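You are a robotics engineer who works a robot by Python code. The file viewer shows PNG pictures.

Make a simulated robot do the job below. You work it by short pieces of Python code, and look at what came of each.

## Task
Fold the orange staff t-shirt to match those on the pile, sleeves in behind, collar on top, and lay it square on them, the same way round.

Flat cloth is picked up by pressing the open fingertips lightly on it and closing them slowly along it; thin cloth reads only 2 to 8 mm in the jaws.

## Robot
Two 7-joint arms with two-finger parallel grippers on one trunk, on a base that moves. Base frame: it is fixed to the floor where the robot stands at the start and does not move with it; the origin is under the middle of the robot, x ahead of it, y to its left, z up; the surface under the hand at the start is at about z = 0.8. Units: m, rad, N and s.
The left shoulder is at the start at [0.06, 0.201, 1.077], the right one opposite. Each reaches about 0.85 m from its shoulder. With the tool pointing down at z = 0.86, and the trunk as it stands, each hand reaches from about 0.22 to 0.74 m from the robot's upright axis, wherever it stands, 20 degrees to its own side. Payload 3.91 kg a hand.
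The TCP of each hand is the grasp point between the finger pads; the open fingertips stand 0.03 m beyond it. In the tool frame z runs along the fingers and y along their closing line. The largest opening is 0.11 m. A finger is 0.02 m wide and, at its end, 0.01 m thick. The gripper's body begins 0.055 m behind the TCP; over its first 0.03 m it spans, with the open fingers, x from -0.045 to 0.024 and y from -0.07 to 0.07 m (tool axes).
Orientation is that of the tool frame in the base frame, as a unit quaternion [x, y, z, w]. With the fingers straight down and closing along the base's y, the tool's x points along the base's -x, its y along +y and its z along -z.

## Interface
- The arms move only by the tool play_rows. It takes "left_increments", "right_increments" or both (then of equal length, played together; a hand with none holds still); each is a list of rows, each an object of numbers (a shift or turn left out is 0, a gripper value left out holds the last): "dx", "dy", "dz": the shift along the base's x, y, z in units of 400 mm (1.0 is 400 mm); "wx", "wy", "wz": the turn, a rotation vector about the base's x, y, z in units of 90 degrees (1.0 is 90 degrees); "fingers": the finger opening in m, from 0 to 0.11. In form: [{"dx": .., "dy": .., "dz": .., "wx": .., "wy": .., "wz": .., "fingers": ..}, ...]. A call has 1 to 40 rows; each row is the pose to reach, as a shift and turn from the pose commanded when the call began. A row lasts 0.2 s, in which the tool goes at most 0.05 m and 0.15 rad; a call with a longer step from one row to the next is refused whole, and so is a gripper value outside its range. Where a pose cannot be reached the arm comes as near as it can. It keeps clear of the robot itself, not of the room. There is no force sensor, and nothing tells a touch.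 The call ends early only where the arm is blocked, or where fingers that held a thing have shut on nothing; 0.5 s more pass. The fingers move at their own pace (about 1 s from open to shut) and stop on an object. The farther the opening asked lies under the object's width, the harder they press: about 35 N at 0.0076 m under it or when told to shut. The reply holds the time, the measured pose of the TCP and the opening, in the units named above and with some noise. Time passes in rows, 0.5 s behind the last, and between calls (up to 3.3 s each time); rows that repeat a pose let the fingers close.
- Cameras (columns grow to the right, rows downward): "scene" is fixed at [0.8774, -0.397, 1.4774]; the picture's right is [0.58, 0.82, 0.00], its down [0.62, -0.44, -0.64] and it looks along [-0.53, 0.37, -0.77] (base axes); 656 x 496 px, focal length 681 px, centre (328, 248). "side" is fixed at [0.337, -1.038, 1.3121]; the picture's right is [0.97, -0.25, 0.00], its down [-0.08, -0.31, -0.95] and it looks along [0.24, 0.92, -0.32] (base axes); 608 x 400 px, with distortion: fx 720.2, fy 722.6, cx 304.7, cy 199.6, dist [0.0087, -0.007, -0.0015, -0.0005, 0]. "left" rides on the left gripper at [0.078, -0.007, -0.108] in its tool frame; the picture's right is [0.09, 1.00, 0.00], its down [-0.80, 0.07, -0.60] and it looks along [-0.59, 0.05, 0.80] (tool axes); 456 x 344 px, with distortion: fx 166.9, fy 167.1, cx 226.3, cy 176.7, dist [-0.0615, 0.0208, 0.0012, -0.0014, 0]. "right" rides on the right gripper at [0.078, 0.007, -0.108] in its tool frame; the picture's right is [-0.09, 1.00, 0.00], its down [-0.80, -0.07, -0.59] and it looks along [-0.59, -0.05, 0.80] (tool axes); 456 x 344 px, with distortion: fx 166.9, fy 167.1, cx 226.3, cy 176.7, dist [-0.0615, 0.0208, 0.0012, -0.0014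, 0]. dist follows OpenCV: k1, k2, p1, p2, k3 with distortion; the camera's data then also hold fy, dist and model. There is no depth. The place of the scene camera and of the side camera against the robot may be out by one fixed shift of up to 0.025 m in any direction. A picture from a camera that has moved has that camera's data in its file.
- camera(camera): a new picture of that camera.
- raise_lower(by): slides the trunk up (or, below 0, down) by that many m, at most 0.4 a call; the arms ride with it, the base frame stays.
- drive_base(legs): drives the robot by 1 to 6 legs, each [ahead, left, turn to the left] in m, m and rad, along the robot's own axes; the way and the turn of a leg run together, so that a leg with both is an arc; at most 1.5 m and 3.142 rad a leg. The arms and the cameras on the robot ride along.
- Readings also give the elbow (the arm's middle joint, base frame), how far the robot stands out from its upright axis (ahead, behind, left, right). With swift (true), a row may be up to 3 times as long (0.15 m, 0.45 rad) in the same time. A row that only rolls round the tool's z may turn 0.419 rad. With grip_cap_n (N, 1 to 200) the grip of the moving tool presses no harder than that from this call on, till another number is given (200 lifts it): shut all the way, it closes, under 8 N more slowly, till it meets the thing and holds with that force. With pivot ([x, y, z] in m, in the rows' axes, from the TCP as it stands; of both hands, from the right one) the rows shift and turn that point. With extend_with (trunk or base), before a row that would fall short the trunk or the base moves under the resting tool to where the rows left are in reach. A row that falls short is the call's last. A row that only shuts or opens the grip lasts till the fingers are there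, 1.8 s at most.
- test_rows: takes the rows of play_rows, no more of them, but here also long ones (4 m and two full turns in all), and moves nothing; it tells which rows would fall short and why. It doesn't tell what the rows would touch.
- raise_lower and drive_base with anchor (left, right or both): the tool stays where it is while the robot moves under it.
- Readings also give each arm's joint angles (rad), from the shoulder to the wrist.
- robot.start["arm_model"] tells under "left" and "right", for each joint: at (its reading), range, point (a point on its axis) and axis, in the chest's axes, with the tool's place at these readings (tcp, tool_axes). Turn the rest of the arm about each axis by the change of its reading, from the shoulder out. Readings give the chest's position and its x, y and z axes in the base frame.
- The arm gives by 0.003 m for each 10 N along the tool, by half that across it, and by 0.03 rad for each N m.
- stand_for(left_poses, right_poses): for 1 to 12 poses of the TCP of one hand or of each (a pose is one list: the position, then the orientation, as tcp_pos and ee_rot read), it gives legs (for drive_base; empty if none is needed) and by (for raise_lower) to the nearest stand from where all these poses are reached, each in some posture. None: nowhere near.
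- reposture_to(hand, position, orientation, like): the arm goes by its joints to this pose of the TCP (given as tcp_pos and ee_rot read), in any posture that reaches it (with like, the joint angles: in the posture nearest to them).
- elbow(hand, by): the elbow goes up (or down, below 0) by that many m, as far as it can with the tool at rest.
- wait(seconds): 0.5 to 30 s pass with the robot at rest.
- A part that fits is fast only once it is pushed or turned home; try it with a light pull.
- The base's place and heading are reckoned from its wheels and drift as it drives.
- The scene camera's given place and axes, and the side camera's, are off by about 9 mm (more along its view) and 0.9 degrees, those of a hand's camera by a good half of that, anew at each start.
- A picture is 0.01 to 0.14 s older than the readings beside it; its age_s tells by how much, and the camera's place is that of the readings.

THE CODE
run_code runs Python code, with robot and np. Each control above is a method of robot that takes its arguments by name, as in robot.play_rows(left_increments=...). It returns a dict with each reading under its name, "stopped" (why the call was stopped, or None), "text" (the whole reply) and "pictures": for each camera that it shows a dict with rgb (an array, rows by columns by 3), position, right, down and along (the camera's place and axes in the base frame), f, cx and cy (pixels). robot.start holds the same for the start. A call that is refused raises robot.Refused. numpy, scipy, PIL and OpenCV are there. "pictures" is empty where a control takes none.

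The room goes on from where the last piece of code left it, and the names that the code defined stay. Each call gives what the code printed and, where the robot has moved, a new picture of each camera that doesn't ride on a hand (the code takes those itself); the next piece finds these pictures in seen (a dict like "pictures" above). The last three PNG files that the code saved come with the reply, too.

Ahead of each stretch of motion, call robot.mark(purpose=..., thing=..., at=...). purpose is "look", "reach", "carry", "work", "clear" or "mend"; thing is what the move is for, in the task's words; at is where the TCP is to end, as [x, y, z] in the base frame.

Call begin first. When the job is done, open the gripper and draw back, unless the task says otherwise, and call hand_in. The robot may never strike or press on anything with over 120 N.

Request:
begin()

```text
The code runs in /workdir/runs/start0.
time_s: 0.0
left_tcp_pos: [0.4924, 0.0905, 1.0766]
left_ee_rot: [0.0, 1.0, 0.0, -0.001]
left_gripper_width: 0.11
left_joint angles: [-0.424, 0.565, -0.059, 1.438, -0.307, 1.283, 0.482]
left_elbow: [0.2251, 0.229, 1.371]
right_tcp_pos: [0.3761, -0.2383, 1.0761]
right_ee_rot: [0.0, 1.0, 0.001, -0.001]
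right_gripper_width: 0.11
right_joint angles: [-0.152, 0.099, -0.04, 1.906, -0.37, 1.201, 0.257]
right_elbow: [0.093, -0.312, 1.395]
trunk travel left (down, up): [-0.521, 0.069]
robot x, y, heading: [-0.0008, -0.0001, -0.0]
stands out: [0.54, 0.29, 0.3, 0.38]
chest position: [0.0018, -0.0004, 1.0772]
chest axes: [[1.0, 0.0, -0.0017], [0.0, 1.0, 0.0004], [0.0017, -0.0004, 1.0]]
at 0 s; pictures: scene, side
```

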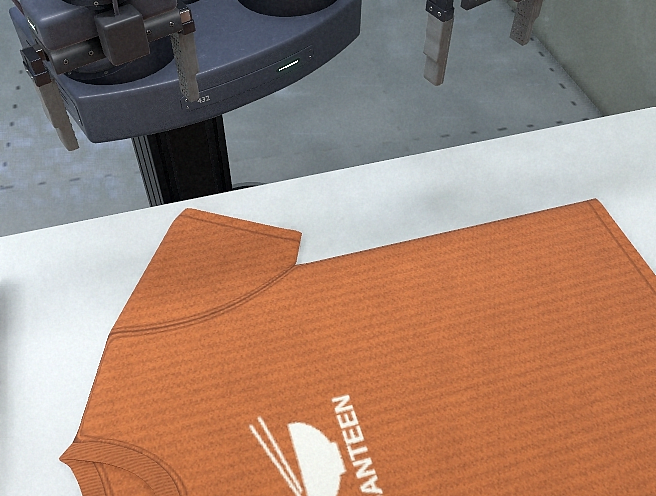

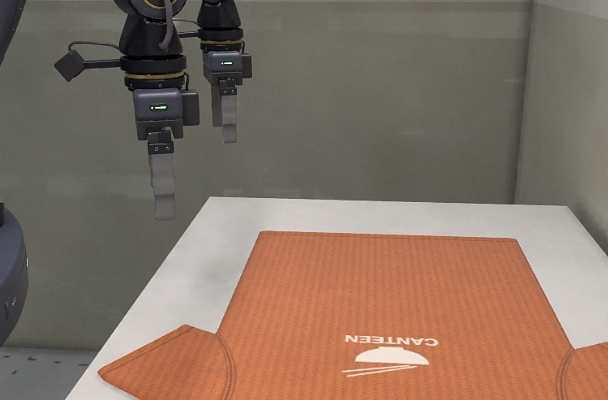

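```python
from PIL import Image
print({k:(v if k not in('pictures',) else None) for k,v in robot.start.items()})
def save(p,name,s=1):
    im=Image.fromarray(p['rgb'])
    if s!=1: im=im.resize((int(im.width*s),int(im.height*s)),Image.LANCZOS)
    im.save(name)
P={}
for c in ['left','right']:
    r=robot.camera(camera=c)
    p=r['pictures'][c]; P[c]=p
    print({k:v for k,v in p.items() if k!='rgb'})
    save(p,c+'.png',2)
```

```text
{'stopped': None, 'text': 'time_s: 0.0\nleft_tcp_pos: [0.4924, 0.0905, 1.0766]\nleft_ee_rot: [0.0, 1.0, 0.0, -0.001]\nleft_gripper_width: 0.11\nleft_joint angles: [-0.424, 0.565, -0.059, 1.438, -0.307, 1.283, 0.482]\nleft_elbow: [0.2251, 0.229, 1.371]\nright_tcp_pos: [0.3761, -0.2383, 1.0761]\nright_ee_rot: [0.0, 1.0, 0.001, -0.001]\nright_gripper_width: 0.11\nright_joint angles: [-0.152, 0.099, -0.04, 1.906, -0.37, 1.201, 0.257]\nright_elbow: [0.093, -0.312, 1.395]\ntrunk travel left (down, up): [-0.521, 0.069]\nrobot x, y, heading: [-0.0008, -0.0001, -0.0]\nstands out: [0.54, 0.29, 0.3, 0.38]\nchest position: [0.0018, -0.0004, 1.0772]\nchest axes: [[1.0, 0.0, -0.0017], [0.0, 1.0, 0.0004], [0.0017, -0.0004, 1.0]]', 'time_s': 0.0, 'left_tcp_pos': [0.4924, 0.0905, 1.0766], 'left_ee_rot': [0.0, 1.0, 0.0, -0.001], 'left_gripper_width': 0.11, 'left_joint angles': [-0.424, 0.565, -0.059, 1.438, -0.307, 1.283, 0.482], 'left_elbow': [0.2251, 0.229, 1.371], 'right_tcp_pos': [0.3761, -0.2383, 1.0761], 'right_ee_rot': [0.0, 1.0, 0.001, -0.001], 'right_gripper_width': 0.11, 'right_joint angles': [-0.152, 0.099, -0.04, 1.906, -0.37, 1.201, 0.257], 'right_elbow': [0.093, -0.312, 1.395], 'trunk travel left (down, up)': [-0.521, 0.069], 'robot x, y, heading': [-0.0008, -0.0001, -0.0], 'stands out': [0.54, 0.29, 0.3, 0.38], 'chest position': [0.0018, -0.0004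, 1.0772], 'chest axes': [[1.0, 0.0, -0.0017], [0.0, 1.0, 0.0004], [0.0017, -0.0004, 1.0]], 'pictures': None, 'arm_model': {'left': {'at': [-0.42412, 0.56566, -0.05969, 1.4378, -0.30648, 1.28264, 0.48101], 'range': [[-2.25147, 2.25147], [-1.46608, 2.05949], [-2.56563, 2.56563], [0.03491, 2.6529], [-2.86234, 2.86234], [-2.00713, 2.00713], [-3.00197, 3.00197]], 'point': [[0.0585, 0.1466, -0.1509], [0.0582, 0.2018, 0.0002], [0.1076, 0.2102, 0.0884], [0.2228, 0.2298, 0.2941], [0.3078, 0.1855, 0.266], [0.4883, 0.0915, 0.2061], [0.4885, 0.0914, 0.1361]], 'axis': [[-0.0016, 0.3433, 0.9392], [0.412, 0.856, -0.3122], [-0.4871, -0.0826, -0.8694], [0.3653, 0.885, -0.2888], [-0.8509, 0.4433, 0.2821], [0.4622, 0.8868, 0.0007], [-0.0023, 0.0004, 1.0]], 'slides': [False, False, False, False, False, False, False], 'tcp': [0.4888, 0.0914, 0.0011], 'tool_axes': [[-1.0, -0.0005, -0.0023], [-0.0005, 1.0, -0.0004], [0.0023, -0.0004, -1.0]]}, 'right': {'at': [-0.15132, 0.09948, -0.04084, 1.9066, -0.36914, 1.20026, 0.25604], 'range': [[-2.25147, 2.25147], [-1.46608, 2.05949], [-2.56563, 2.56563], [0.03491, 2.6529], [-2.86234, 2.86234], [-2.00713, 2.00713], [-3.00197, 3.00197]], 'point': [[0.0585, -0.1458, -0.1508], [0.0582, -0.201, 0.0004], [0.068, -0.2341, 0.0957], [0.0909, -0.3114, 0.3182], [0.1809, -0.2878, 0.2821], [0.3723, -0.2375, 0.2056], [0.3724, -0.2375, 0.1356]], 'axis': [[0.0016, 0.3425, -0.9395], [-0.1513, 0.9288, 0.3384], [0.0967, -0.3268, 0.9402], [-0.111, 0.9351, 0.3364], [0.902, 0.2369, -0.3609], [-0.2541, 0.9672, -0.0001], [0.0012, 0.0002, -1.0]], 'slides': [False, False, False, False, False, False, False], 'tcp': [0.3726, -0.2375, 0.0006], 'tool_axes': [[-1.0, -0.0008, -0.0012], [-0.0008, 1.0, 0.0002], [0.0012, 0.0002, -1.0]]}}}
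{'position': array([0.4145, 0.0841, 1.1846]), 'right': array([-0.0889,  0.9961,  0.0016]), 'down': array([0.8015, 0.0705, 0.5939]), 'along': array([ 0.5914,  0.0541, -0.8046]), 'f': 166.9, 'cx': 226.3, 'cy': 176.7, 'fy': 167.1, 'dist': array([-0.0615,  0.0208,  0.0012, -0.0014,  0.    ]), 'model': 'radial', 'age_s': 0.034}
{'position': array([ 0.2982, -0.2315,  1.1851]), 'right': array([0.0868, 0.9962, 0.0017]), 'down': array([ 0.8023, -0.0709,  0.5926]), 'along': array([ 0.5905, -0.0501, -0.8055]), 'f': 166.9, 'cx': 226.3, 'cy': 176.7, 'fy': 167.1, 'dist': array([-0.0615,  0.0208,  0.0012, -0.0014,  0.    ]), 'model': 'radial', 'age_s': 0.027}
at 0 s; pictures: left.png, right.png
```

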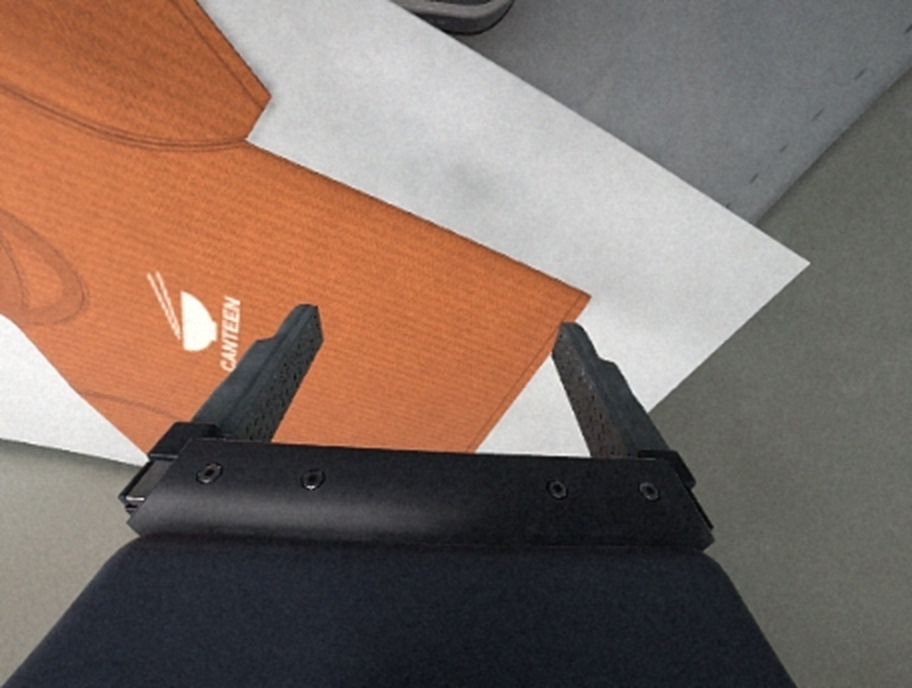

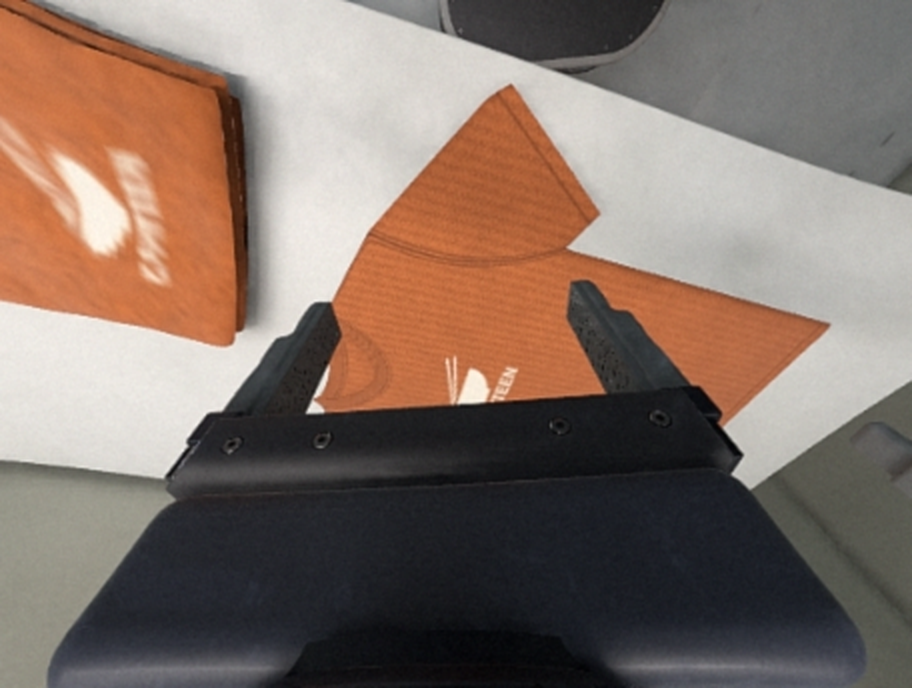

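```python
import cv2
for c in ['scene','side']:
    P[c]=robot.camera(camera=c)['pictures'][c]
    print({k:v for k,v in P[c].items() if k!='rgb'})
def Kd(p):
    K=np.array([[p['f'],0,p['cx']],[0,p.get('fy',p['f']),p['cy']],[0,0,1.]])
    d=np.array(p.get('dist',np.zeros(5)),float)
    return K,d
def Rm(p): return np.array([p['right'],p['down'],p['along']],float)
def ray(p,uv):
    K,d=Kd(p)
    n=cv2.undistortPointsIter(np.array(uv,float).reshape(-1,1,2),K,d,None,None,(3,100,1e-9)).reshape(-1,2)
    v=np.c_[n,np.ones(len(n))]@Rm(p)
    return v
def bp(p,uv,z=0.8):
    v=ray(p,uv); o=np.array(p['position'])
    t=(z-o[2])/v[:,2]
    return o+v*t[:,None]
def proj(p,X):
    X=np.array(X,float).reshape(-1,3)
    c=(X-np.array(p['position']))@Rm(p).T
    K,d=Kd(p)
    x=c[:,0]/c[:,2];y=c[:,1]/c[:,2];r2=x*x+y*y
    k=1+d[0]*r2+d[1]*r2**2+d[4]*r2**3
    xd=x*k+2*d[2]*x*y+d[3]*(r2+2*x*x); yd=y*k+d[2]*(r2+2*y*y)+2*d[3]*x*y
    uv=np.c_[K[0,0]*xd+K[0,2],K[1,1]*yd+K[1,2]]
    uv[(c[:,2]<0.01)|(r2>4)]=-1e4
    return uv
def top(p,z=0.8,xr=(0.1,1.3),yr=(-1.0,0.6),res=0.002,grid=True):
    xs=np.arange(xr[1],xr[0],-res); ys=np.arange(yr[1],yr[0],-res)
    Y,X=np.meshgrid(ys,xs)
    uv=proj(p,np.c_[X.ravel(),Y.ravel(),np.full(X.size,z)]).astype(np.float32)
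    im=cv2.remap(p['rgb'],uv[:,0].reshape(X.shape),uv[:,1].reshape(X.shape),cv2.INTER_CUBIC)
    im=np.ascontiguousarray(im)
    if grid:
        for x in np.arange(np.ceil(xr[0]*10)/10,xr[1],0.1):
            r=int(round((xr[1]-x)/res)); cv2.line(im,(0,r),(im.shape[1],r),(0,200,255),1); cv2.putText(im,'%.1f'%x,(2,r-2),0,0.4,(0,255,0),1)
        for y in np.arange(np.ceil(yr[0]*10)/10,yr[1],0.1):
            c=int(round((yr[1]-y)/res)); cv2.line(im,(c,0),(c,im.shape[0]),(0,200,255),1); cv2.putText(im,'%.1f'%y,(c+2,12),0,0.4,(0,255,0),1)
    return im
Image.fromarray(np.vstack([top(P['scene']),top(P['side'])])).save('t1.png')
Image.fromarray(np.vstack([top(P['left']),top(P['right'])])).save('t2.png')
```

```text
{'position': array([ 0.8774, -0.397 ,  1.4774]), 'right': array([0.5781, 0.816 , 0.    ]), 'down': array([ 0.6247, -0.4425, -0.6434]), 'along': array([-0.525 ,  0.3719, -0.7655]), 'f': 681.4, 'cx': 328.0, 'cy': 248.0, 'age_s': 0.061}
{'position': array([ 0.337 , -1.038 ,  1.3121]), 'right': array([ 0.9683, -0.2497,  0.    ]), 'down': array([-0.0795, -0.3082, -0.948 ]), 'along': array([ 0.2367,  0.918 , -0.3182]), 'f': 720.2, 'cx': 304.7, 'cy': 199.6, 'fy': 722.6, 'dist': array([ 0.0087, -0.007 , -0.0015, -0.0005,  0.    ]), 'model': 'radial', 'age_s': 0.112}
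at 0 s; pictures: t1.png, t2.png
```

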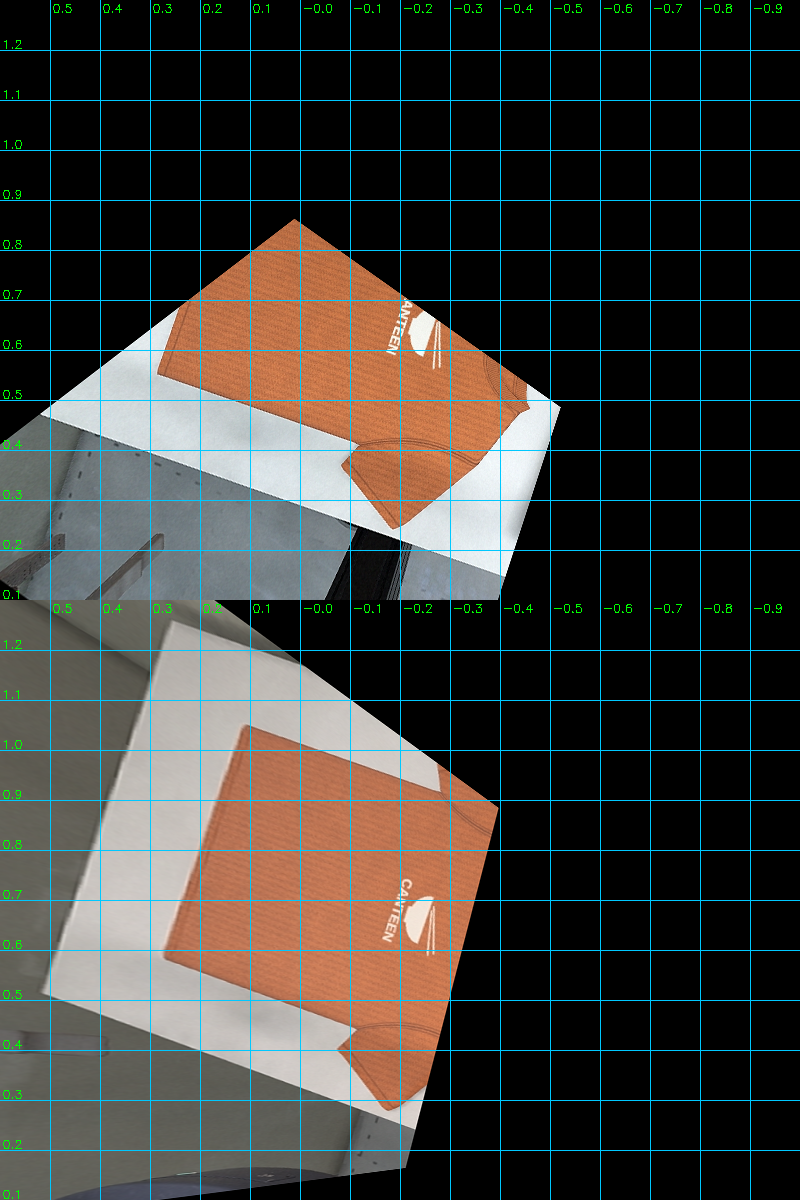

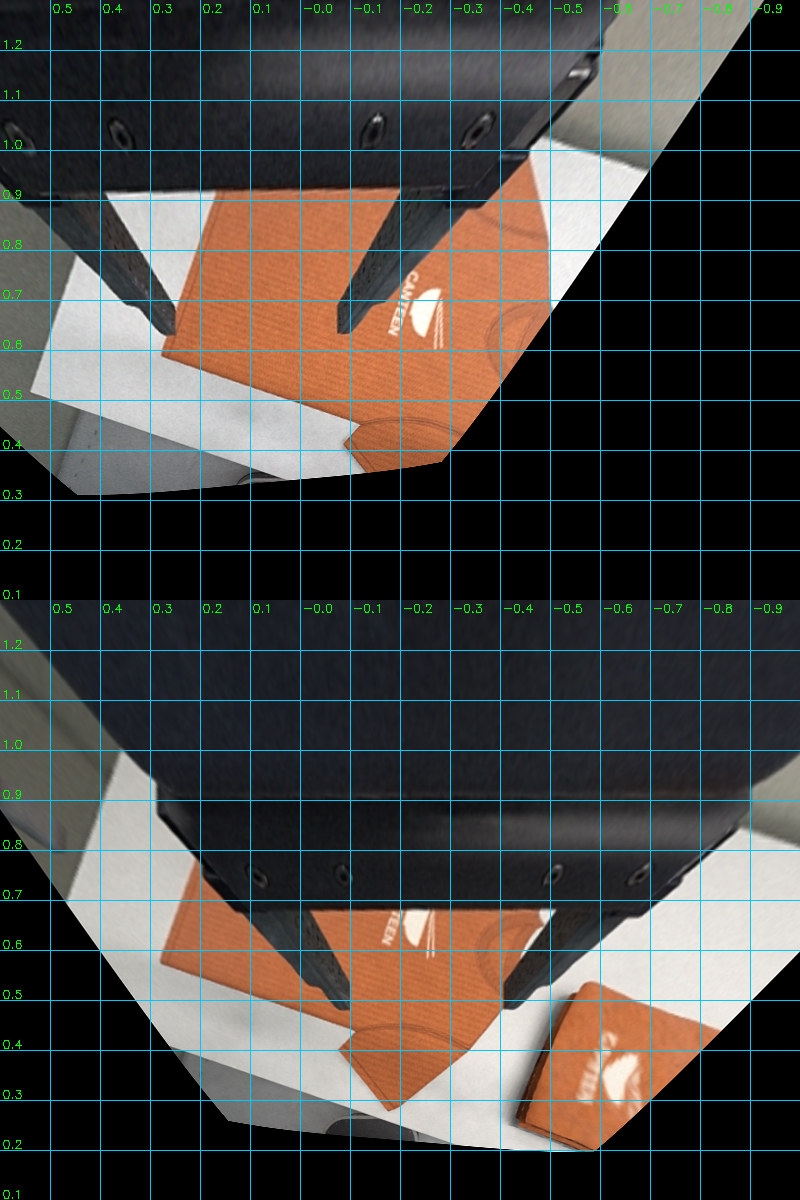

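```python
def crop(p,box,s,name=None,tick=10):
    rgb=p['rgb'] if isinstance(p,dict) else p
    x0,y0,x1,y1=box
    im=cv2.resize(np.ascontiguousarray(rgb[y0:y1,x0:x1]),None,fx=s,fy=s,interpolation=cv2.INTER_CUBIC)
    for x in range((x0//tick+1)*tick,x1,tick):
        c=int((x-x0+0.5)*s); cv2.line(im,(c,0),(c,6),(0,255,0),1)
        if x%(2*tick)==0: cv2.putText(im,str(x),(c-10,18),0,0.4,(0,255,0),1)
    for y in range((y0//tick+1)*tick,y1,tick):
        r=int((y-y0+0.5)*s); cv2.line(im,(0,r),(6,r),(0,255,0),1)
        if y%(2*tick)==0: cv2.putText(im,str(y),(8,r+4),0,0.4,(0,255,0),1)
    if name: Image.fromarray(im).save(name)
    return im
def avg(c,n=5):
    ps=[robot.camera(camera=c)['pictures'][c] for i in range(n)]
    p=dict(ps[-1]); p['rgb']=np.mean([q['rgb'] for q in ps],0).round().astype(np.uint8)
    for k in ['position','right','down','along']: p[k]=np.mean([q[k] for q in ps],0)
    return p
P0={c:avg(c) for c in ['scene','side','left','right']}
crop(P0['right'],(0,0,220,220),5,'a.png')
crop(P0['scene'],(0,180,340,496),3,'b.png')
crop(P0['left'],(0,0,330,240),3,'c.png')
```

```text
at 0 s; pictures: a.png, b.png, c.png
```

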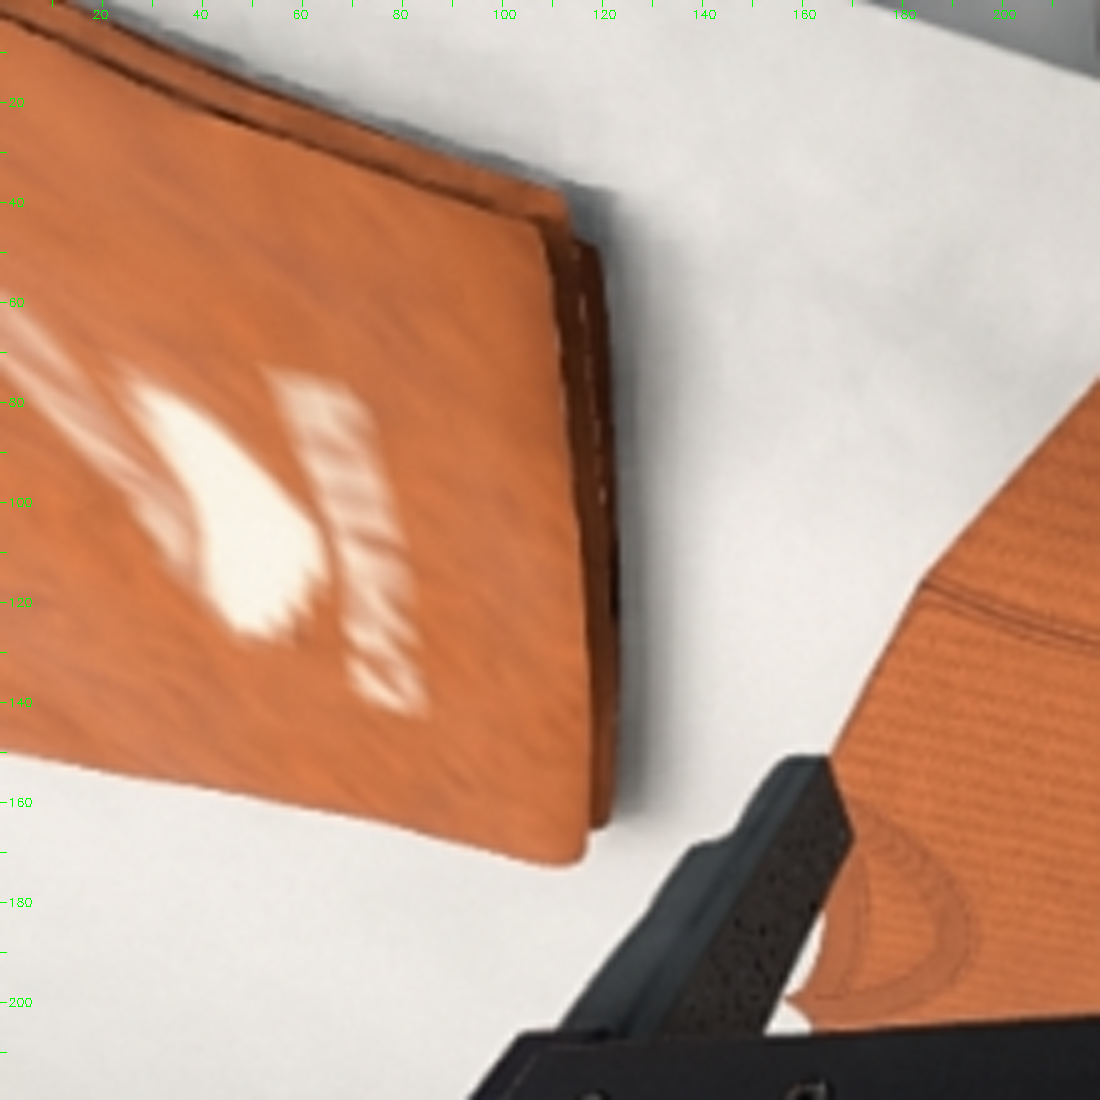

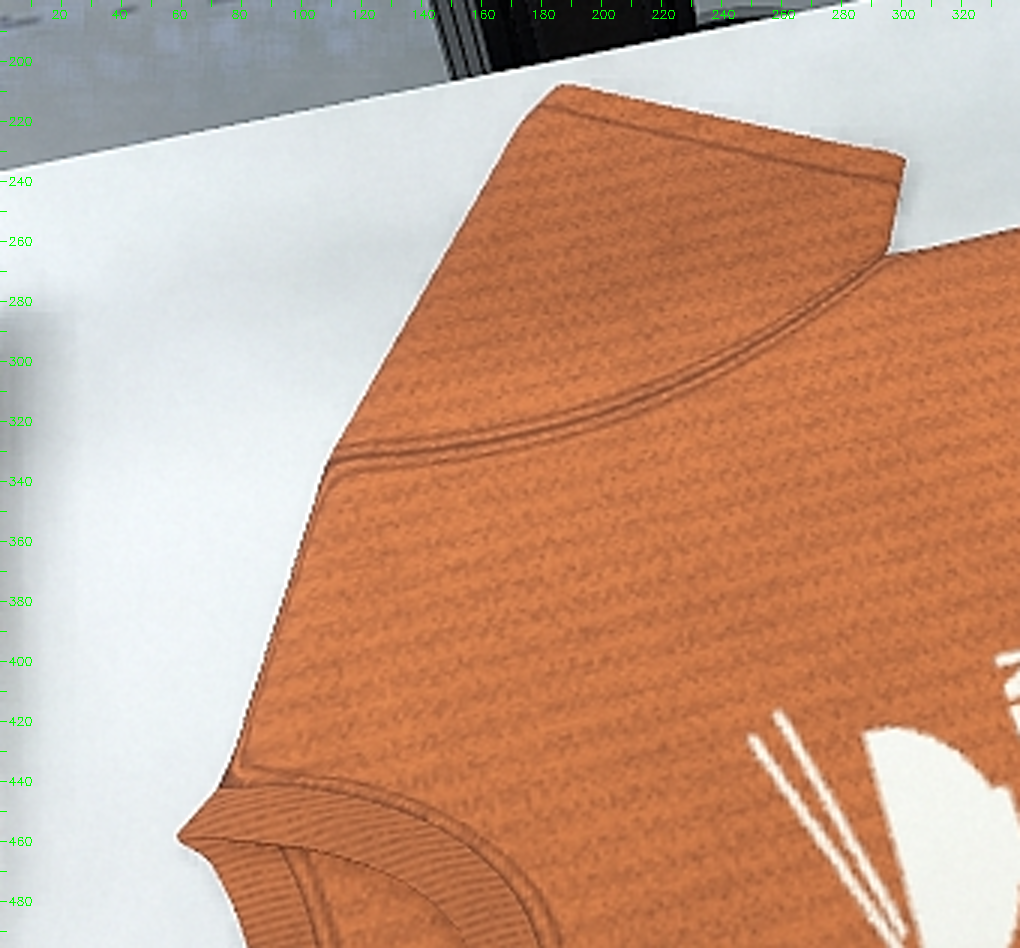

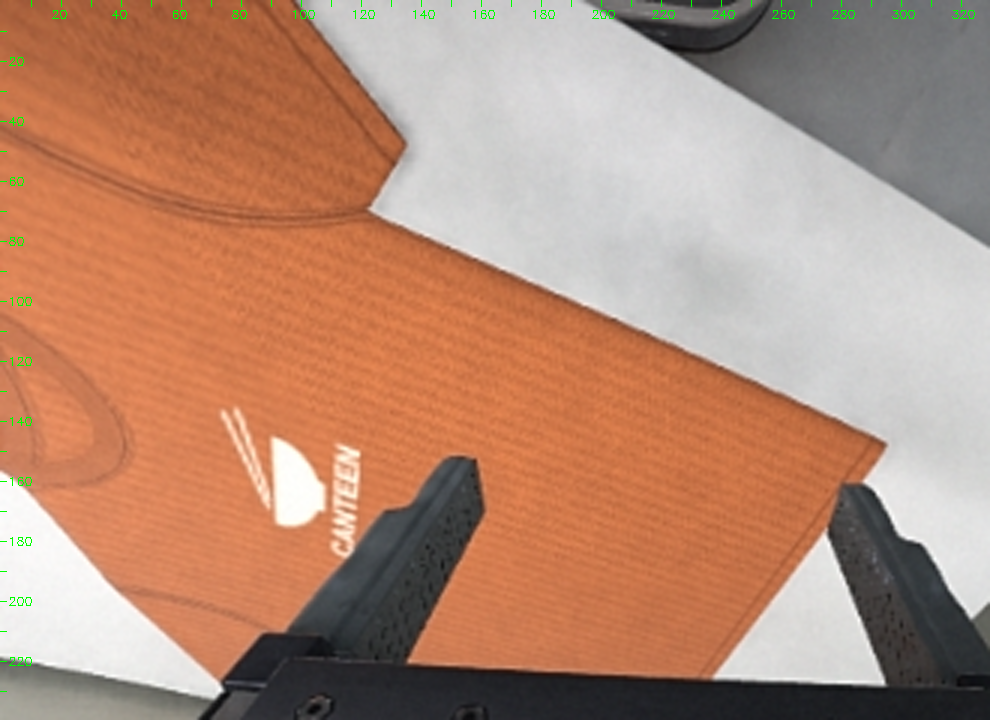

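```python
crop(P0['right'],(160,20,440,220),4,'a.png')
crop(P0['side'],(80,180,608,400),2.5,'b.png')
crop(P0['scene'],(330,0,656,496),2.5,'c.png')
```

```text
at 0 s; pictures: a.png, b.png, c.png
```

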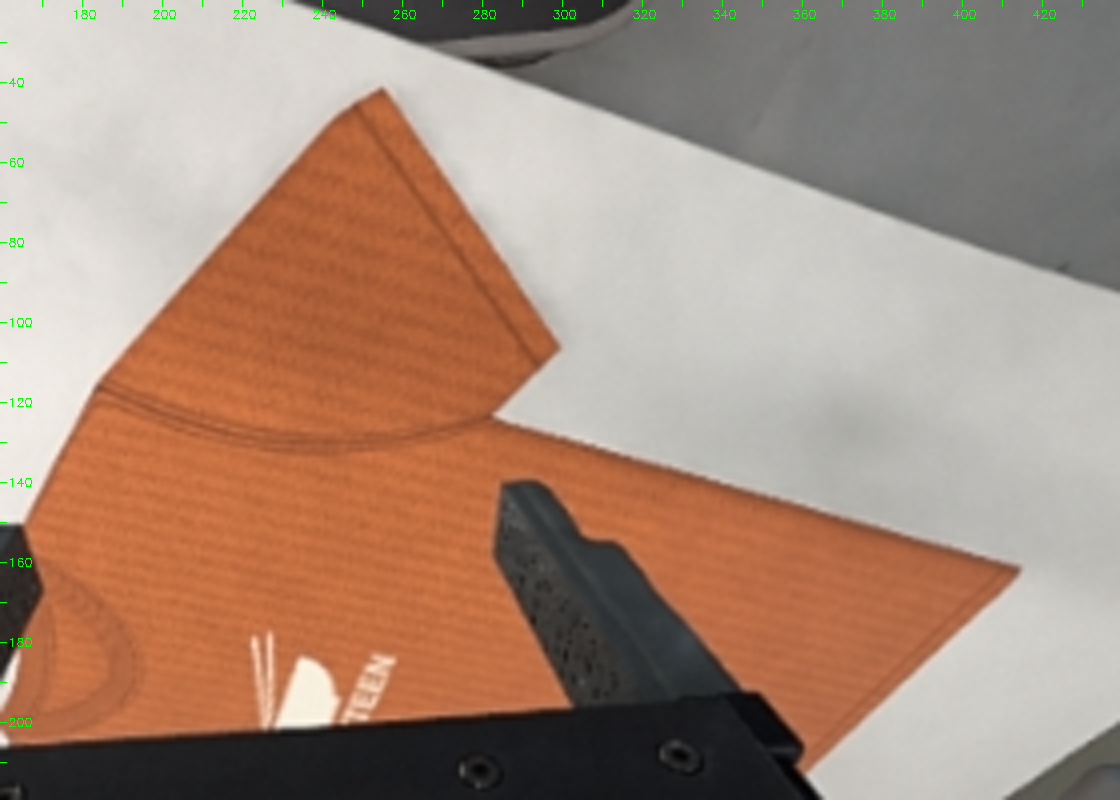

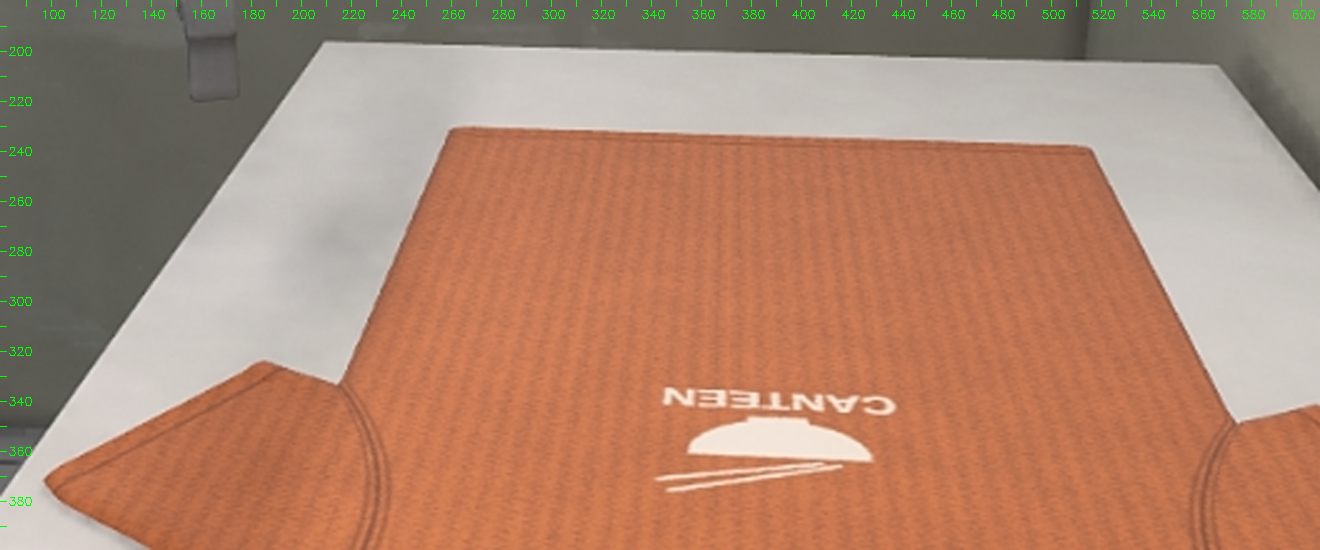

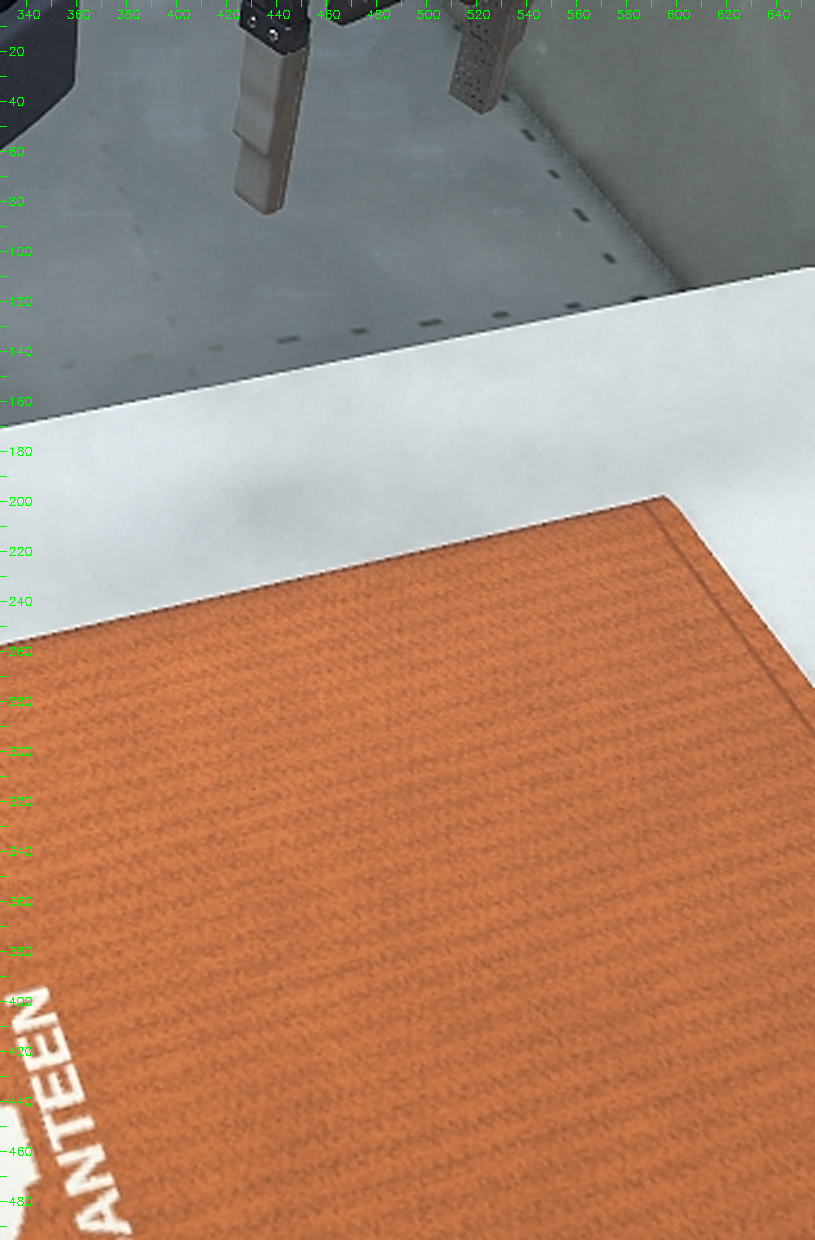

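```python
from scipy.optimize import least_squares
from scipy.spatial.transform import Rotation as Rot
obs={'scene':dict(tip=(186.8,207.5),slow=(301.5,231.5),pit=(295.5,264.5),sh=(109.5,333.5),col=(58.5,458.2),bn=(287.5,423.8),c1=(258.5,416.8),c2=(249.8,424.8),hem=(596.3,197.5),N=(348.3,394.7)),
'right':dict(tip=(255.5,41.3),slow=(299.8,106.5),pit=(282.5,123.5),sh=(183.8,115.8),hem=(415,161.8),bn=(234.5,183.5),c1=(226.8,177.8),c2=(223,178.8),N=(258.5,183.8),colf=(156.5,198.9)),
'left':dict(slow=(135.2,48.2),pit=(122.2,69.2),hem=(295.2,147.5),bn=(90.5,144.8),bf=(91.5,174.8),c1=(78.5,135.8),c2=(73.8,136.5),N=(119.5,149.2),T1=(404,131),shf=(37.2,195.5)),
'side':dict(tip=(96.7,371.9),slow=(185.1,323.5),pit=(215.1,333.5),hem=(259.9,230.3),hemf=(515.9,238.3),pitf=(574.7,349.1),bn=(354.7,361.1),bf=(429.1,364.3),c1=(341.5,371.1),c2=(346.3,375.5),N=(345.9,334.3),T1=(209.1,195.9),T2=(566.3,205.5))}
L0=np.array([0.4924,0.0905,1.0766]);R0=np.array([0.3761,-0.2383,1.0761])
fixed=[('scene',L0+[0,-.06,-.03],(433.1,79.9)),('scene',L0+[0,.06,-.03],(518.7,39.9)),('scene',R0+[0,-.06,-.03],(68,146)),('scene',R0+[0,.06,-.03],(189,98)),('side',R0+[0,-.06,-.03],(165.1,219.5)),('side',L0+[0,-.06,-.03],(229.5,142))]
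for c,X,uv in fixed: print(c,proj(P0[c],X),uv)
names=sorted({k for o in obs.values() for k in o}); cams=list(obs)
def adj(p,d):
    q=dict(p); Rc=Rm(p)
    Rn=Rot.from_rotvec(d[3:]).as_matrix()@Rc   # error in camera frame
    q['right'],q['down'],q['along']=Rn; q['position']=np.array(p['position'])+d[:3]@Rc
    return q
def res(x):
    z=x[0]; r=[(z-0.8)/0.02]
    D={c:x[1+6*i:7+6*i] for i,c in enumerate(cams)}
    pts={n:np.r_[x[25+2*i:27+2*i],z-(0.003 if n[0]=='T' else 0)] for i,n in enumerate(names)}
    Q={c:adj(P0[c],D[c]) for c in cams}
    for c in cams:
        s=(0.015,0.01) if c in('scene','side') else (0.003,0.005)
        r+=list(D[c][:3]/s[0])+list(D[c][3:]/s[1])
        for n,uv in obs[c].items(): r+=list((proj(Q[c],pts[n])[0]-uv)/0.6)
    for c,X,uv in fixed: r+=list((proj(Q[c],X)[0]-uv)/2.0)
    return np.array(r)
x0=np.r_[0.8,np.zeros(24),np.concatenate([bp(P0[[c for c in cams if n in obs[c]][0]],obs[[c for c in cams if n in obs[c]][0]][n])[0,:2] for n in names])]
s=least_squares(res,x0); x=s.x
cov=np.linalg.inv(s.jac.T@s.jac)
print('z',x[0],np.sqrt(cov[0,0]),'rms',np.sqrt(np.mean(s.fun**2)))
D={c:x[1+6*i:7+6*i] for i,c in enumerate(cams)}
for c in cams: print(c,D[c].round(4))
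pts={n:x[25+2*i:27+2*i] for i,n in enumerate(names)}
ZT=x[0]
Q0={c:adj(P0[c],D[c]) for c in cams}
e=bp(Q0['scene'],[(0,236.5),(655,105.8)],ZT-.003)[:,:2]; t=(e[1]-e[0]);t/=np.linalg.norm(t); print(e,t,np.degrees(np.arctan2(t[0],t[1])))
n_=np.array([t[1],-t[0]])
for k,v in pts.items(): print(k,v.round(4),'uv',round(v@n_,4),round(v@t,4))
print('edge',e@n_)
for z in [0.83,0.85,0.87]:
    w=bp(Q0['right'],[(108,43.5),(117,173),(0,3.5),(0,150),(68,75),(84.5,142.5)],z)[:,:2]
    print(z,np.c_[w@n_,w@t].round(3).tolist())
```

```text
scene [[452.53710965  97.59314046]] (433.1, 79.9)
scene [[535.6960194   57.52614456]] (518.7, 39.9)
scene [[101.68218833 162.19524899]] (68, 146)
scene [[215.54819948 114.24187731]] (189, 98)
side [[167.80647167 219.27916653]] (165.1, 219.5)
side [[228.63896496 140.56280108]] (229.5, 142)
z 0.8051033737849232 0.0020212272712851302 rms 0.6155980312340309
scene [ 0.0184  0.0073  0.0174  0.0084 -0.0058 -0.0002]
right [ 0.0017  0.0038 -0.0006  0.0045  0.0006 -0.0025]
left [ 0.0044 -0.0048 -0.     -0.006  -0.0026 -0.0085]
side [ 0.0084  0.0058  0.0145 -0.0079  0.0093 -0.003 ]
[[ 0.18766763 -0.38846294]
 [ 0.50233239  0.5065944 ]] [0.33165969 0.94339909] 19.369543205160117
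N [ 0.621  -0.1617] uv 0.6395 0.0534
T1 [0.512  0.5408] uv 0.3037 0.68
T2 [1.2516 0.268 ] uv 1.0919 0.668
bf [ 0.7035 -0.2647] uv 0.7515 -0.0164
bn [ 0.6116 -0.2323] uv 0.654 -0.0164
c1 [ 0.5878 -0.2523] uv 0.6382 -0.0431
c2 [ 0.5903 -0.2642] uv 0.6446 -0.0535
col [ 0.5106 -0.4371] uv 0.6267 -0.243
colf [ 0.6517 -0.4844] uv 0.7755 -0.2408
hem [0.5804 0.28  ] uv 0.4546 0.4566
hemf [1.0432 0.1135] uv 0.9465 0.453
pit [ 0.4428 -0.1096] uv 0.4541 0.0435
pitf [ 0.9088 -0.2784] uv 0.9497 0.0388
sh [ 0.4044 -0.3355] uv 0.4928 -0.1824
shf [ 0.8008 -0.4703] uv 0.9115 -0.1781
slow [ 0.4049 -0.0742] uv 0.4066 0.0643
tip [ 0.2824 -0.1734] uv 0.3239 -0.0699
edge [0.30588297 0.30588297]
0.83 [[0.39, -0.318], [0.677, -0.337], [0.385, -0.46], [0.673, -0.608], [0.458, -0.4], [0.601, -0.403]]
0.85 [[0.389, -0.307], [0.659, -0.325], [0.384, -0.441], [0.655, -0.581], [0.453, -0.384], [0.588, -0.387]]
0.87 [[0.387, -0.296], [0.641, -0.313], [0.383, -0.422], [0.638, -0.553], [0.447, -0.368], [0.574, -0.371]]
at 0 s; pictures: none, as the robot has not moved
```

```python
TH=np.radians(-19.5)
nU=np.array([np.cos(TH),np.sin(TH),0]); tV=np.array([-np.sin(TH),np.cos(TH),0]); Z=np.array([0,0,1.])
def W(u,v,z): return u*nU+v*tV+z*Z
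def UV(p):
    p=np.array(p,float); return np.stack([p@nU,p@tV,p[...,2]],-1)
Rbase=Rot.from_matrix(np.c_[-nU,tV,-Z])
def ORI(yaw=0,tu=0,tv=0):
    # yaw about z (deg), then lean: tu>0 tips point to +u, tv>0 tips point to +v
    return Rot.from_rotvec(nU*np.radians(tv))*Rot.from_rotvec(-tV*np.radians(tu))*Rot.from_rotvec(Z*np.radians(yaw))*Rbase
print(ORI(-90,30).as_matrix().T@np.c_[nU,tV,Z], ORI(0,0,30).as_matrix().T@np.c_[nU,tV,Z])
def pose(u,v,z,*a): return list(map(float,np.r_[W(u,v,z),ORI(*a).as_quat()]))
keys=[(0.571,0.835,0),(0.64,1.11,20),(0.39,0.84,30),(0.63,0.835,0),(0.40,1.09,0),(0.61,0.84,-25)]
r=robot.stand_for(left_poses=[pose(u,0.43,z,-90,tu) for u,z,tu in keys],right_poses=[pose(u,-0.19,z,-90,tu) for u,z,tu in keys])
print(r['text'])
AM=robot.start['arm_model']
def fk(h,q):
    m=AM[h]; R=np.eye(3); p=np.zeros(3); out=[]
    for i in range(7):
        a=np.array(m['axis'][i]);a/=np.linalg.norm(a); c=np.array(m['point'][i])
        out.append(R@c+p)
        Ri=Rot.from_rotvec(a*(q[i]-m['at'][i])).as_matrix()
        p=p+R@(c-Ri@c); R=R@Ri
    return R@np.array(m['tcp'])+p, R@np.array(m['tool_axes']).T, out
def ik(h,pos,R,q0=None):
    m=AM[h]; lo,hi=np.array(m['range']).T; q0=np.array(m['at'] if q0 is None else q0)
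    def f(q):
        p,Rr,_=fk(h,q); return np.r_[(p-pos)*100,Rot.from_matrix(Rr@R.T).as_rotvec()*20,(q-q0)*0.05]
    s=least_squares(f,np.clip(q0,lo+.051,hi-.051),bounds=(lo+.05,hi-.05)); return s.x,np.linalg.norm(s.fun[:3])/100
B=np.c_[nU,tV,Z]
def chk(h,u,v,z,ori,bu,bv,cz=1.077):
    q,e=ik(h,np.array([u-bu,v-bv,z-cz]),B.T@ORI(*ori).as_matrix()); return q.round(2),round(e,4)
for bu in [0.0,0.04]:
  for u,z,tu in keys:
    print(bu,u,z,tu,chk('left',u,0.43,z,(-90,tu),bu,0.12),chk('right',u,-0.19,z,(-90,tu),bu,0.12))
for z in [0.1,0.2,0.3]: print(z,bp(Q0['right'],[(222,10),(250,27),(285,33),(315,24),(333,3)],z).round(3).tolist(), bp(Q0['left'],[(212,4),(235,14),(255,3)],z).round(3).tolist())
```

```text
[[-1.47630388e-16  1.00000000e+00 -8.32667268e-17]
 [ 8.66025404e-01  2.72801387e-16  5.00000000e-01]
 [ 5.00000000e-01 -3.35711509e-17 -8.66025404e-01]] [[-1.00000000e+00  1.79992242e-17 -1.38777878e-17]
 [ 2.55340618e-17  8.66025404e-01  5.00000000e-01]
 [ 3.72859665e-17  5.00000000e-01 -8.66025404e-01]]
legs: [[0.3, 0.0, 0.0], [0.0, 0.0, 0.524]]
by: 0.0
0.0 0.571 0.835 0 (array([ 0.33,  0.98,  0.2 ,  1.26, -0.65,  0.94, -1.4 ]), np.float64(0.0)) (array([ 0.01,  1.  , -0.38,  1.26, -0.04,  0.84,  1.38]), np.float64(0.0))
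0.0 0.64 1.11 20 (array([ 0.15,  0.64,  0.19,  1.01, -0.48,  1.16, -1.53]), np.float64(0.0)) (array([-0.1 ,  0.65, -0.29,  1.01, -0.13,  1.11,  1.44]), np.float64(0.0))
0.0 0.39 0.84 30 (array([-0.18,  0.76, -0.79,  2.32, -0.73, -0.55, -1.18]), np.float64(0.0)) (array([ 0.46,  0.58, -0.04,  2.32,  0.03, -0.37,  0.96]), np.float64(0.0))
0.0 0.63 0.835 0 (array([ 0.27,  1.14,  0.18,  0.92, -0.57,  1.09, -1.51]), np.float64(0.0)) (array([ 0.08,  1.15, -0.29,  0.91, -0.09,  1.03,  1.43]), np.float64(0.0))
0.0 0.4 1.09 0 (array([-0.05,  0.14, -0.14,  1.74, -0.35,  1.25, -1.55]), np.float64(0.0)) (array([-0.13,  0.14, -0.24,  1.74, -0.33,  1.25,  1.57]), np.float64(0.0))
0.0 0.61 0.84 -25 (array([ 0.18,  1.55, -0.05,  0.09, -0.37,  1.88, -1.73]), np.float64(0.0)) (array([ 0.18,  1.55, -0.08,  0.08, -0.34,  1.88,  1.41]), np.float64(0.0002))
0.04 0.571 0.835 0 (array([ 0.37,  0.89,  0.21,  1.45, -0.69,  0.85, -1.34]), np.float64(0.0)) (array([-0.03,  0.92, -0.42,  1.45, -0.01,  0.73,  1.35]), np.float64(0.0))
0.04 0.64 1.11 20 (array([ 0.16,  0.51,  0.18,  1.22, -0.47,  1.09, -1.5 ]), np.float64(0.0)) (array([-0.14,  0.52, -0.32,  1.21, -0.15,  1.04,  1.45]), np.float64(0.0))
0.04 0.39 0.84 30 (array([-0.14,  0.74, -0.81,  2.44, -0.69, -0.66, -1.3 ]), np.float64(0.0)) (array([ 0.55,  0.55, -0.03,  2.43, -0.08, -0.46,  0.99]), np.float64(0.0))
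0.04 0.63 0.835 0 (array([ 0.32,  1.02,  0.2 ,  1.16, -0.63,  0.99, -1.43]), np.float64(0.0)) (array([ 0.03,  1.04, -0.35,  1.16, -0.05,  0.9 ,  1.4 ]), np.float64(0.0))
0.04 0.4 1.09 0 (array([-0.17,  0.02, -0.27,  1.87, -0.36,  1.24, -1.55]), np.float64(0.0)) (array([-0.06,  0.02, -0.16,  1.87, -0.36,  1.24,  1.59]), np.float64(0.0))
0.04 0.61 0.84 -25 (array([ 0.23,  1.25,  0.11,  0.7 , -0.49,  1.59, -1.58]), np.float64(0.0)) (array([ 0.11,  1.27, -0.26,  0.7 , -0.16,  1.55,  1.44]), np.float64(0.0))
0.1 [[0.115, -0.23, 0.1], [0.189, -0.097, 0.1], [0.226, 0.081, 0.1], [0.202, 0.227, 0.1], [0.135, 0.295, 0.1]] [[0.201, 0.014, 0.1], [0.226, 0.126, 0.1], [0.179, 0.215, 0.1]]
0.2 [[0.132, -0.23, 0.2], [0.199, -0.109, 0.2], [0.233, 0.052, 0.2], [0.211, 0.185, 0.2], [0.15, 0.246, 0.2]] [[0.22, 0.021, 0.2], [0.243, 0.122, 0.2], [0.201, 0.203, 0.2]]
0.3 [[0.149, -0.23, 0.3], [0.209, -0.122, 0.3], [0.24, 0.023, 0.3], [0.22, 0.143, 0.3], [0.166, 0.198, 0.3]] [[0.239, 0.028, 0.3], [0.26, 0.119, 0.3], [0.222, 0.191, 0.3]]
at 0 s; pictures: scene, side
```

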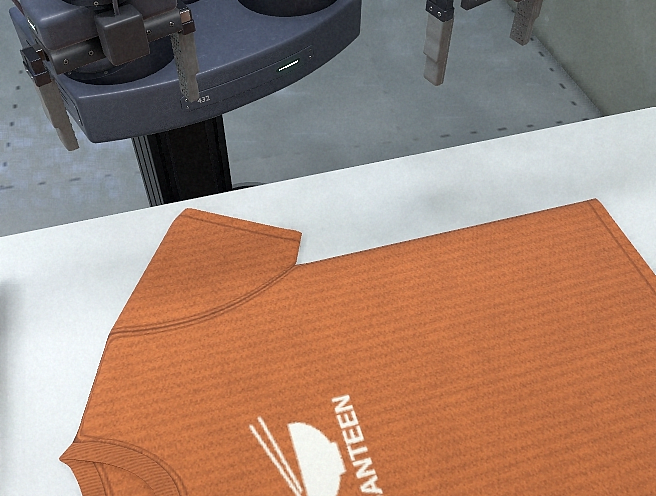

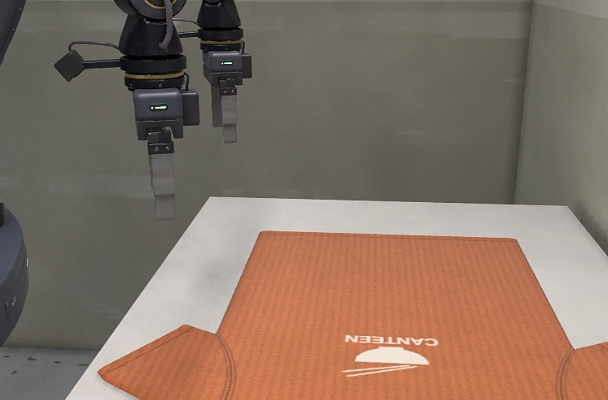

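```python
from scipy.spatial.transform import Slerp
from scipy.interpolate import PchipInterpolator
last=dict(robot.start)
CMD={}
def sync(r,hands=('left','right')):
    for h in hands: CMD[h]=(np.array(r[h+'_tcp_pos']),Rot.from_quat(r[h+'_ee_rot']))
sync(last)
def mkrows(h,poses,start=None):
    p0,R0_=start or CMD[h]; rows=[]
    for p,R,f in poses:
        d=(np.array(p)-p0)/0.4; w=(R*R0_.inv()).as_rotvec()/(np.pi/2)
        row=dict(dx=d[0],dy=d[1],dz=d[2],wx=w[0],wy=w[1],wz=w[2])
        if f is not None: row['fingers']=f
        rows.append({k:float(v) for k,v in row.items()})
    return rows
def show(r):
    for h in('left','right'):
        R=Rot.from_quat(r[h+'_ee_rot'])
        print(h,'uvz',UV(r[h+'_tcp_pos']).round(4),'cmd',UV(CMD[h][0]).round(4),'rot err',np.degrees((R*CMD[h][1].inv()).magnitude()).round(2),'w',r[h+'_gripper_width'],'q',r[h+'_joint angles'])
    print('t',r['time_s'],'stopped',r['stopped'],'chest',r['chest position'],'base',r['robot x, y, heading'])
def play(L=None,R=None,**kw):
    global last
    a={}
    if L: a['left_increments']=mkrows('left',L)
    if R: a['right_increments']=mkrows('right',R)
    r=robot.play_rows(**a,**kw); last=r
    if L: CMD['left']=(np.array(L[-1][0]),L[-1][1])
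    if R: CMD['right']=(np.array(R[-1][0]),R[-1][1])
    show(r)
    if r['stopped']: print(r['text']); sync(r)
    return r
def test(L=None,R=None):
    a={}
    if L: a['left_increments']=mkrows('left',L)
    if R: a['right_increments']=mkrows('right',R)
    r=robot.test_rows(**a); print(r['text']); return r
# emulate the stand (bu,bv,heading TH) from the present one
def emu(u,v,z,ori,bu,bv):
    return (np.array([u-bu,v-bv,z]),Rot.from_matrix(B.T)*ORI(*ori),None)
keys=[(0.571,0.95,0),(0.571,0.835,0),(0.64,1.11,20),(0.39,0.84,30),(0.40,0.92,20),(0.63,0.9,0),(0.63,0.835,0),(0.40,1.09,0),(0.63,0.84,-25)]
for bu in [0.04]:
    test([emu(u,0.43,z,(-90,tu),bu,0.12) for u,z,tu in keys],[emu(u,-0.19,z,(-90,tu),bu,0.12) for u,z,tu in keys])
```

```text
every row is in reach
at 0 s; pictures: scene, side
```

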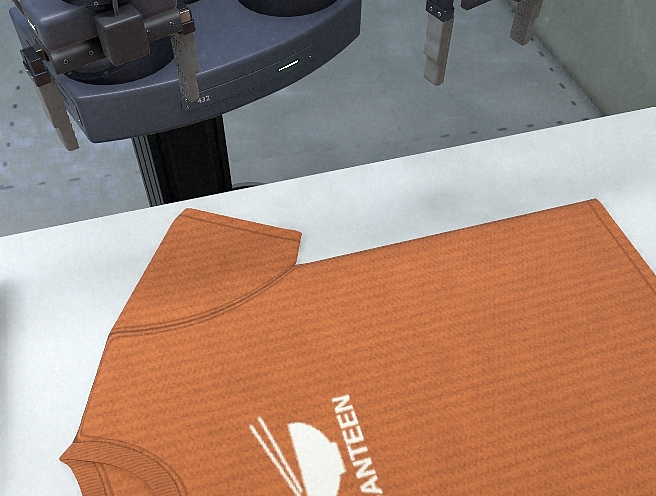

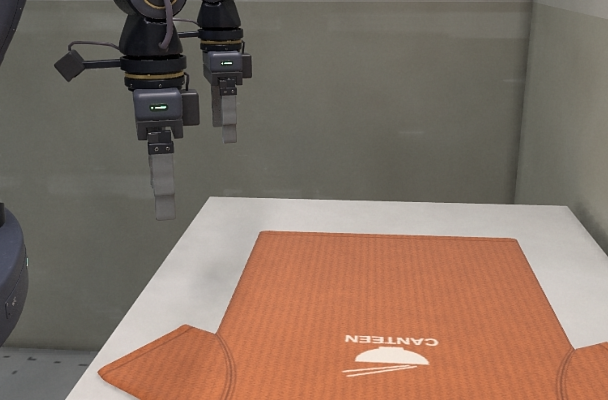

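```python
import os
print(os.cpu_count())
tg=W(0.04,0.12,0)[:2]; th=TH
V=np.array([[np.sin(th),-(1-np.cos(th))],[1-np.cos(th),np.sin(th)]])/th
a=np.linalg.solve(V,tg); print(tg,a)
robot.mark(purpose='reach',thing='orange staff t-shirt',at=list(map(float,W(0.571,-0.19,0.835))))
r=robot.drive_base(legs=[[float(a[0]),float(a[1]),float(th)]]); last=r; sync(r); show(r); print(r['text'])
P1={c:avg(c) for c in ['left','right']}
save(P1['right'],'a.png',2);save(P1['left'],'b.png',2)
```

```text
2
[0.07776248 0.0997647 ] [0.0600335  0.11203267]
left uvz [0.5344 0.2059 1.0762] cmd [0.5344 0.2059 1.0762] rot err 0.0 w 0.11 q [-0.424, 0.567, -0.059, 1.436, -0.307, 1.283, 0.48]
right uvz [ 0.4134 -0.1213  1.0759] cmd [ 0.4134 -0.1213  1.0759] rot err 0.0 w 0.11 q [-0.152, 0.101, -0.04, 1.906, -0.368, 1.201, 0.255]
t 1.8 stopped None chest [0.0807, 0.1008, 1.0772] base [0.0803, 0.1021, -0.347]
time_s: 1.8
left_tcp_pos: [0.5725, 0.0157, 1.0762]
left_ee_rot: [0.176, 0.984, 0.0, -0.001]
left_gripper_width: 0.11
left_joint angles: [-0.424, 0.567, -0.059, 1.436, -0.307, 1.283, 0.48]
left_elbow: [0.37, 0.238, 1.371]
right_tcp_pos: [0.3492, -0.2523, 1.0759]
right_ee_rot: [0.176, 0.984, 0.001, -0.002]
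right_gripper_width: 0.11
right_joint angles: [-0.152, 0.101, -0.04, 1.906, -0.368, 1.201, 0.255]
right_elbow: [0.058, -0.223, 1.395]
trunk travel left (down, up): [-0.521, 0.069]
robot x, y, heading: [0.0803, 0.1021, -0.347]
stands out: [0.54, 0.29, 0.3, 0.38]
chest position: [0.0807, 0.1008, 1.0772]
chest axes: [[0.9377, -0.3475, -0.0018], [0.3475, 0.9377, 0.0003], [0.0016, -0.0009, 1.0]]
at 2 s; pictures: scene, side, a.png, b.png
```

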